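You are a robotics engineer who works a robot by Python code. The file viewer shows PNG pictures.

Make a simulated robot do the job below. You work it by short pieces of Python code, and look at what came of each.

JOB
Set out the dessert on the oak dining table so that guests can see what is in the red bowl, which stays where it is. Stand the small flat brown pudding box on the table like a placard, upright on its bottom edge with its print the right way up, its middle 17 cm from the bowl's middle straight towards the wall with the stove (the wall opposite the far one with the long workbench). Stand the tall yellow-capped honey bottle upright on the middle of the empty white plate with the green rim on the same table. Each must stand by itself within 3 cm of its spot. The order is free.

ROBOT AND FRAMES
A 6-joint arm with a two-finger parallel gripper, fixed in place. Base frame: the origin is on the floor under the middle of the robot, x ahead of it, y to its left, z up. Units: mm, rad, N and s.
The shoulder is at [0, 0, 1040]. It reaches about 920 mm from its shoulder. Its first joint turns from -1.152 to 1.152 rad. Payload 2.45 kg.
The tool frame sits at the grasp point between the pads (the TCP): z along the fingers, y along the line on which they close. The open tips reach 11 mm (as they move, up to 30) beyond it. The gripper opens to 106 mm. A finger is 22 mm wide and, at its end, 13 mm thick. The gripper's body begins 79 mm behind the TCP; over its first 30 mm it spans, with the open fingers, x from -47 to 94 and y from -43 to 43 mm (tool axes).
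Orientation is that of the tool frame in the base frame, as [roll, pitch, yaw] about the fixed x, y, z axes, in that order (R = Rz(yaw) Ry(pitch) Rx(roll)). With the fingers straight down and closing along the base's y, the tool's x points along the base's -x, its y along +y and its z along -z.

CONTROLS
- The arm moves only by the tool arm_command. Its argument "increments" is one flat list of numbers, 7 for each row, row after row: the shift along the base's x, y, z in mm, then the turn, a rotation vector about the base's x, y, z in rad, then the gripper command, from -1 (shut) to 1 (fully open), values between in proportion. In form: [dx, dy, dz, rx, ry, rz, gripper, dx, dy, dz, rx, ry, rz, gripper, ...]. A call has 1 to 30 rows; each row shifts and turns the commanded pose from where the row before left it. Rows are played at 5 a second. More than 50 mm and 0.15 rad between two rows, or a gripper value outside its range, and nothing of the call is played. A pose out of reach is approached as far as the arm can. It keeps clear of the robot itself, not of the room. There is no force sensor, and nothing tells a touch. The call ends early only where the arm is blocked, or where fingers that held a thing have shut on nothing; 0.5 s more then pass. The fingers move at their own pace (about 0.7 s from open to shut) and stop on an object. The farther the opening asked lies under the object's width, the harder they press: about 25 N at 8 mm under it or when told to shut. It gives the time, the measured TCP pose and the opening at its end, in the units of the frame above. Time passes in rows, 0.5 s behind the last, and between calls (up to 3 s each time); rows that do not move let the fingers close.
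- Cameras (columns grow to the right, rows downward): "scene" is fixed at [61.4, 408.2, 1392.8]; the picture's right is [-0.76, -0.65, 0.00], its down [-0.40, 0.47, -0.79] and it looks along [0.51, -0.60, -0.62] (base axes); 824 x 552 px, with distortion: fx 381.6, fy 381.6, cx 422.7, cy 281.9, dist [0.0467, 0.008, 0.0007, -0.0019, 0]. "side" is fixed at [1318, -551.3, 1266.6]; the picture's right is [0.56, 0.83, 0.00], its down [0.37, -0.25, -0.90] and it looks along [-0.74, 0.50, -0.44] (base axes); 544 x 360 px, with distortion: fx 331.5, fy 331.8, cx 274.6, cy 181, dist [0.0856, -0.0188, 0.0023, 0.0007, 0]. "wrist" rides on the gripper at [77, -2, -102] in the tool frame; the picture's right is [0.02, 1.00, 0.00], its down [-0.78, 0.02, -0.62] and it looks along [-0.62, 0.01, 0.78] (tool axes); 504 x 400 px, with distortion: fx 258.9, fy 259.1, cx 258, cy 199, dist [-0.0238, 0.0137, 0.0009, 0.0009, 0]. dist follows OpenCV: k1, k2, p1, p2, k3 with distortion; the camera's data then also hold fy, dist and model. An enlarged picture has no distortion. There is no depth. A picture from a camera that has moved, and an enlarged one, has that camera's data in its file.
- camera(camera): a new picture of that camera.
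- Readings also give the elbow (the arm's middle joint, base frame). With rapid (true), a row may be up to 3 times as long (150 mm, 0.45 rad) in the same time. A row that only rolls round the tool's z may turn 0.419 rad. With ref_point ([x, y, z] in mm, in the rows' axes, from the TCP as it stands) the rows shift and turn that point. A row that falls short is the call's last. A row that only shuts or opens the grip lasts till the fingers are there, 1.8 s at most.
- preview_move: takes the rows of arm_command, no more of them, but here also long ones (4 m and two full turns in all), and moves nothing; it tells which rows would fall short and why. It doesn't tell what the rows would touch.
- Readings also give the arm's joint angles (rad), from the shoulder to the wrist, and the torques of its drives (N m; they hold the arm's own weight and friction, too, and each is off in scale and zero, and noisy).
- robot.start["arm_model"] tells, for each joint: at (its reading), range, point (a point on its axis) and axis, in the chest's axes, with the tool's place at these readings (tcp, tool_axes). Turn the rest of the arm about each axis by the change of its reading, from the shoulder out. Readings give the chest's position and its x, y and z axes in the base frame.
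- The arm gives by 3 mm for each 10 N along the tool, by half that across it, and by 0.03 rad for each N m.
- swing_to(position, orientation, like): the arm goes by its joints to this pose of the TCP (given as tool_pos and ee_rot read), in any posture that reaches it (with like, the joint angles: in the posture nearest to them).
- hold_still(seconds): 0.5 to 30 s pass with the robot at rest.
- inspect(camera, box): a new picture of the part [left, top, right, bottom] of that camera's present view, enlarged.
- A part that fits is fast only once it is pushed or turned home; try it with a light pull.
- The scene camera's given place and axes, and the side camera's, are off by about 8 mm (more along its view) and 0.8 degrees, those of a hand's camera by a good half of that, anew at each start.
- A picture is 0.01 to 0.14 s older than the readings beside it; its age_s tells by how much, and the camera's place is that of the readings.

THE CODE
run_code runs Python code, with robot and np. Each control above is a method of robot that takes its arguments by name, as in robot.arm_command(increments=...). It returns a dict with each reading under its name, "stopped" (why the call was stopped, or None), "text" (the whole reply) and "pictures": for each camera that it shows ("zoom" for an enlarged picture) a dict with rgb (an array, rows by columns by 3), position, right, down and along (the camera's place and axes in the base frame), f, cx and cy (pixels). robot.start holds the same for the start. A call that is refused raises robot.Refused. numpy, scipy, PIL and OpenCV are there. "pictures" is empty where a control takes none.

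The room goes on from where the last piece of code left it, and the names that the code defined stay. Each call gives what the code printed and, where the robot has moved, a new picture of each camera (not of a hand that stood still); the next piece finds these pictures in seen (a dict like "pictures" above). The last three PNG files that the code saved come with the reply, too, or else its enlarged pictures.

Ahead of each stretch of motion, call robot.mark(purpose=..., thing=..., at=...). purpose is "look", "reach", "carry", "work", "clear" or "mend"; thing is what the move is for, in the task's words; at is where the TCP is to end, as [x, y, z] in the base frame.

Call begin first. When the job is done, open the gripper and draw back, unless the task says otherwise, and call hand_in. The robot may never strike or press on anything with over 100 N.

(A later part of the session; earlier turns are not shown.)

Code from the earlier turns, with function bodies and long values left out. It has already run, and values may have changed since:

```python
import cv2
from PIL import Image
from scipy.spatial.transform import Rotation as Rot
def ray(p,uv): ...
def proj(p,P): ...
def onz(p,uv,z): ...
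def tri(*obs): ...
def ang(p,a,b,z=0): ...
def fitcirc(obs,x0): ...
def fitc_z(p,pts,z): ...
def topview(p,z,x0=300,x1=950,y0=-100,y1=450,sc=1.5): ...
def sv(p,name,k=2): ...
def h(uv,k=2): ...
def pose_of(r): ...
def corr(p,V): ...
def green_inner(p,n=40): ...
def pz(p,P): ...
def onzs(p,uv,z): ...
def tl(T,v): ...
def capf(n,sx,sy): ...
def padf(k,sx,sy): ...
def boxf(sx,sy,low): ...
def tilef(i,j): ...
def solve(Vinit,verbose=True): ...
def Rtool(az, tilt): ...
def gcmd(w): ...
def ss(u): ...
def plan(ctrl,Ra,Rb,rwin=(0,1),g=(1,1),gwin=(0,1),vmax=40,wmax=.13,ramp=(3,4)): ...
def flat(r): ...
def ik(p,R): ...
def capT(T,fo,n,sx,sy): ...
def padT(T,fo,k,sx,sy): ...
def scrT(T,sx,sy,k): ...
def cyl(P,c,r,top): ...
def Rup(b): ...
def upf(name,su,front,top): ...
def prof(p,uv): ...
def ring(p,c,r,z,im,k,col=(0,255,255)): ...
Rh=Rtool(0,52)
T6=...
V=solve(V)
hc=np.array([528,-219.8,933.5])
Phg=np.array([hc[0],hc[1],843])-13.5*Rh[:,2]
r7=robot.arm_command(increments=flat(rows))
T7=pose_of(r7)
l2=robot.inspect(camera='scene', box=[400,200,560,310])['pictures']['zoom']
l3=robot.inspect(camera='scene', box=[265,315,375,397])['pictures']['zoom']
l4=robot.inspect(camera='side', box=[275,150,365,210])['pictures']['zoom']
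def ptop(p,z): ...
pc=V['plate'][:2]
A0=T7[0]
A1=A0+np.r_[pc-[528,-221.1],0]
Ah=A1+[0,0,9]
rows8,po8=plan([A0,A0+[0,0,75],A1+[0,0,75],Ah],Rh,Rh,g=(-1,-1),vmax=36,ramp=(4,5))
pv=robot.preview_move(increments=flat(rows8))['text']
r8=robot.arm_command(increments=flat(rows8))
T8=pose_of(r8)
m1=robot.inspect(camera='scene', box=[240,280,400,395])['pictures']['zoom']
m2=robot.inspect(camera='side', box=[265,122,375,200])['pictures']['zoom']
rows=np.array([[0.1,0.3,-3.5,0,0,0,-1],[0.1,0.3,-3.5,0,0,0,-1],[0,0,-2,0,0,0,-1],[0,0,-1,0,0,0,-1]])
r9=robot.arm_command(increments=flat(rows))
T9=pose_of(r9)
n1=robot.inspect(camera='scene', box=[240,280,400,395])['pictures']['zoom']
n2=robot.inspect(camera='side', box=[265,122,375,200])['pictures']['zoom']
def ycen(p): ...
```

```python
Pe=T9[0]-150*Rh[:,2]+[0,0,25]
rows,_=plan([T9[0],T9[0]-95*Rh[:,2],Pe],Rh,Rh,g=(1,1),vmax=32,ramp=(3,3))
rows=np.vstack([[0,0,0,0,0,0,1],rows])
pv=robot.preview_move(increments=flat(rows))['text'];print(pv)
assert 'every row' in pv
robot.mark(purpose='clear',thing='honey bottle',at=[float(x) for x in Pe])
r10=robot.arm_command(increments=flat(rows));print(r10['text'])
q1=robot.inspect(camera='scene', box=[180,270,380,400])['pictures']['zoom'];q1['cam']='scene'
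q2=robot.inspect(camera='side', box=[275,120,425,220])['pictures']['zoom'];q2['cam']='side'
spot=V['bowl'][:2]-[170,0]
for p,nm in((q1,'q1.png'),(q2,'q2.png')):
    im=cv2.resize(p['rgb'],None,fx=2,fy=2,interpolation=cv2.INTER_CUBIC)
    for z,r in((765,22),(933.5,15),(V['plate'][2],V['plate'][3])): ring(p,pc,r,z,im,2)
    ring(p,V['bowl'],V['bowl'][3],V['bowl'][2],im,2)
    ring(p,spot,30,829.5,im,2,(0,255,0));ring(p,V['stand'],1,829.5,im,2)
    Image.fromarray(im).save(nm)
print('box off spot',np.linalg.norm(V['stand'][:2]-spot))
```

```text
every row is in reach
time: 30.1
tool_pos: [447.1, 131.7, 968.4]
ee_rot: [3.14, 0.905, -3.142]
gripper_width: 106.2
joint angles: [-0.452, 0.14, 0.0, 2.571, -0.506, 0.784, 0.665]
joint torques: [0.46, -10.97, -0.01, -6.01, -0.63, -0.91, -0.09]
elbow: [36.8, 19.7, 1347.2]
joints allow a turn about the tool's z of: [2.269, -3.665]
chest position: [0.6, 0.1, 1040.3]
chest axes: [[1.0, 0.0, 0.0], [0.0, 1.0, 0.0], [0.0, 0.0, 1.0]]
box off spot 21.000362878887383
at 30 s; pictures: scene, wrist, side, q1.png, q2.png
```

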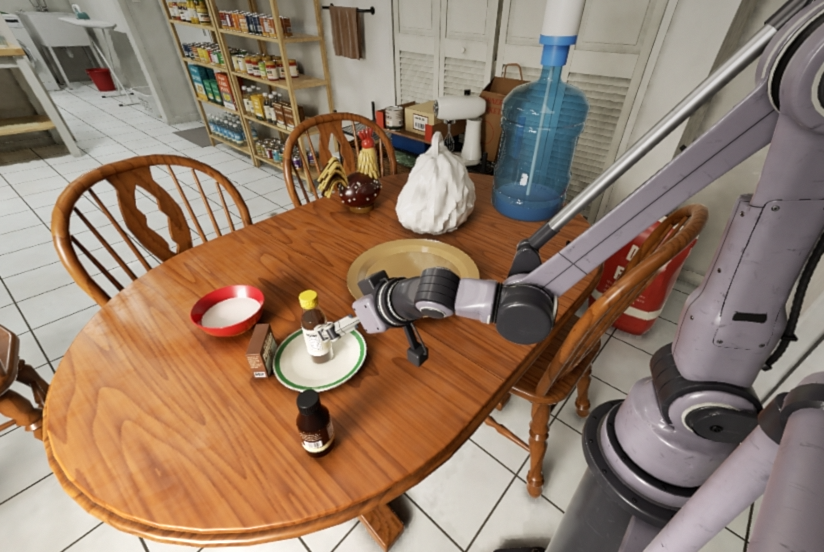

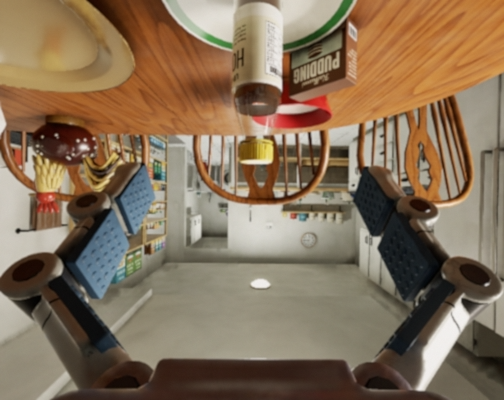

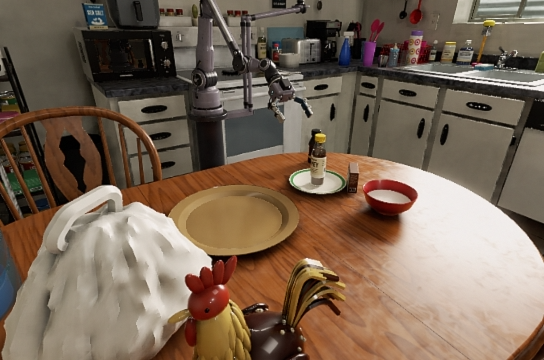

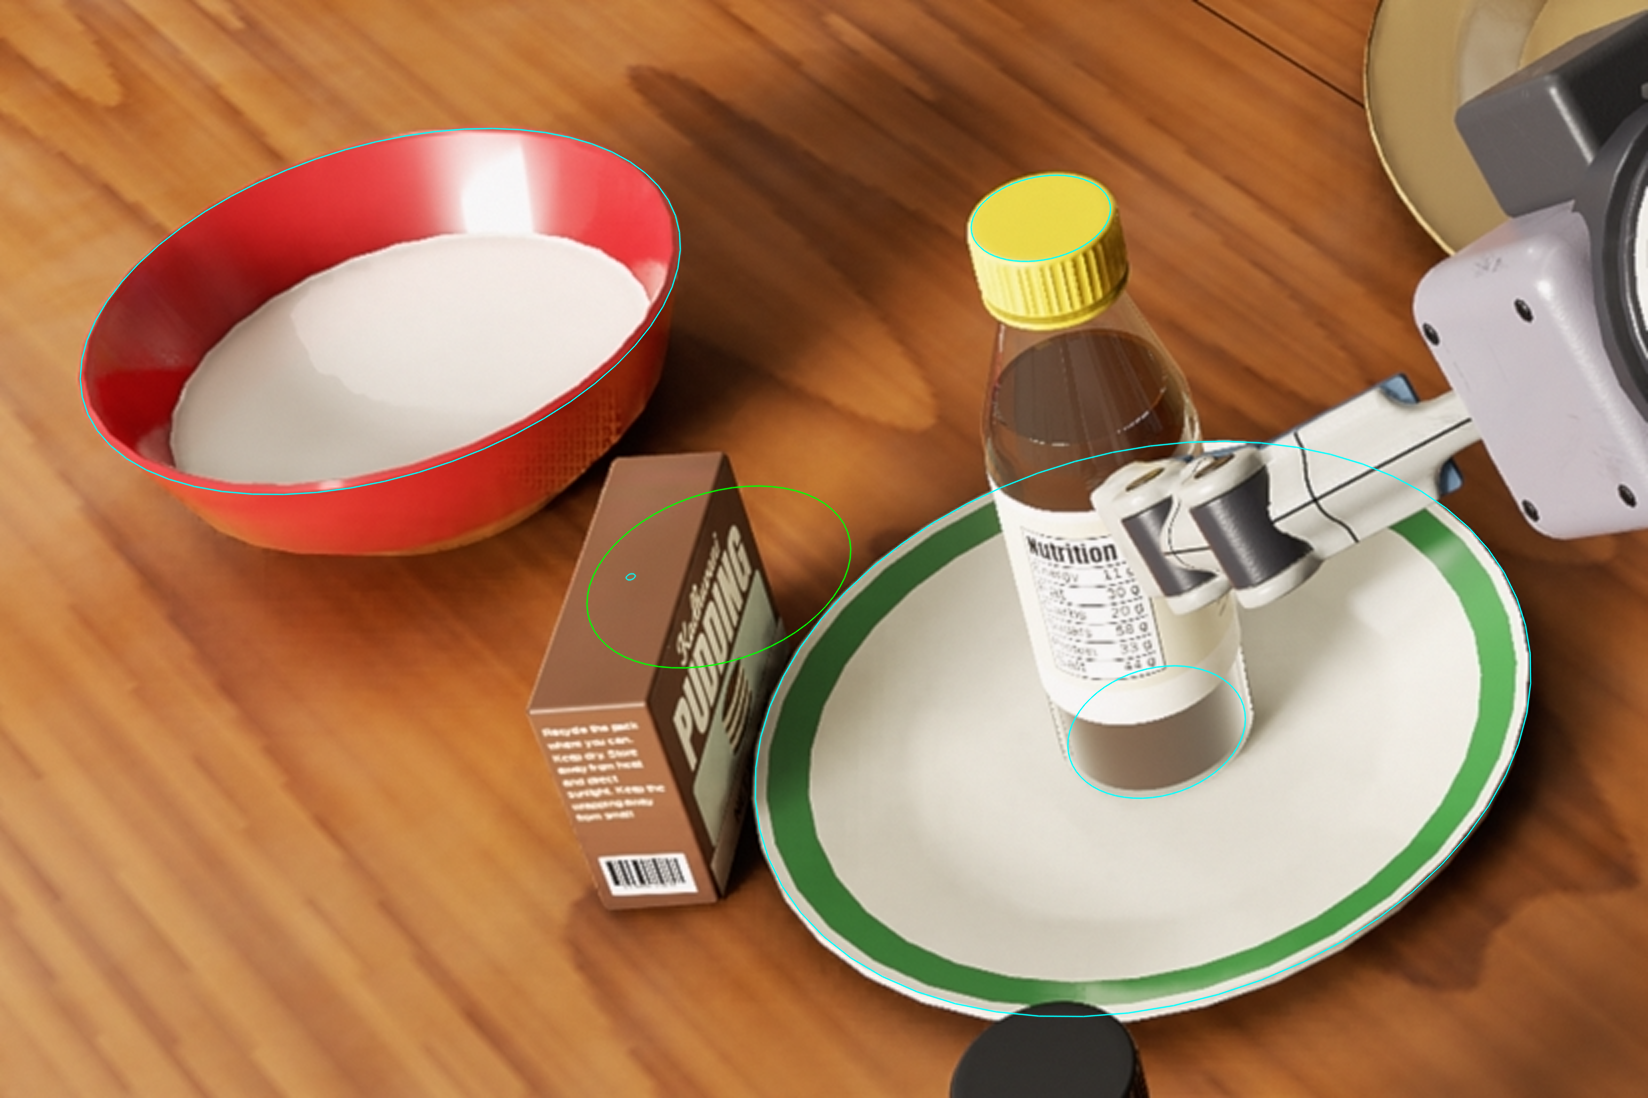

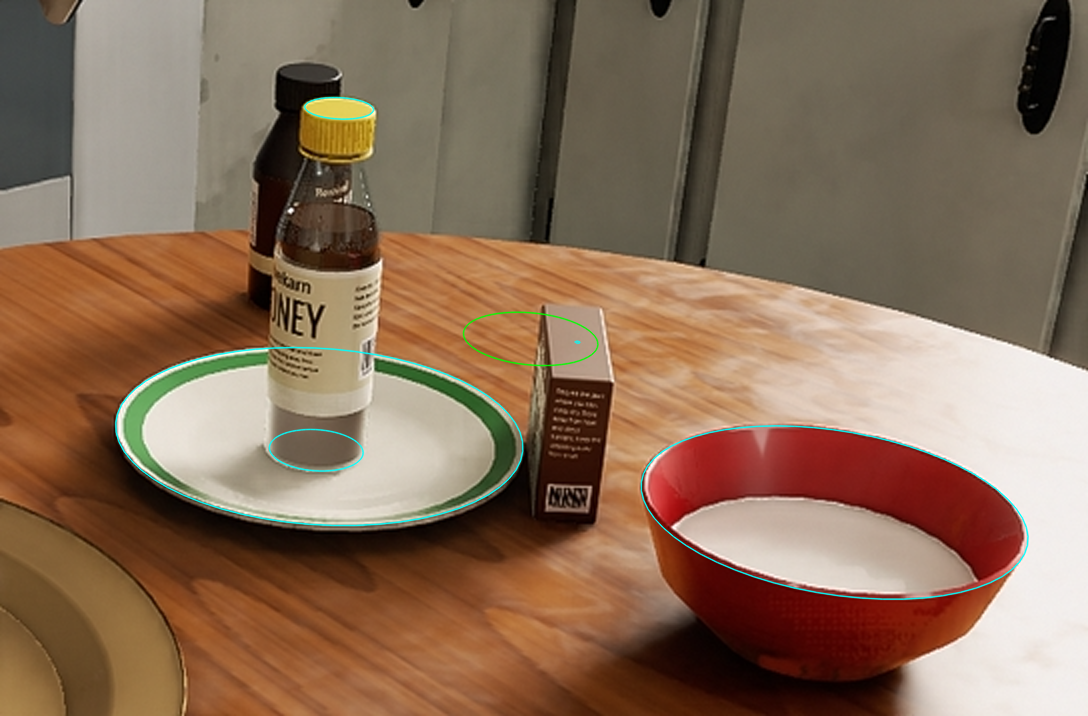

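Request:
hand_in()

```text
Handed in.
```

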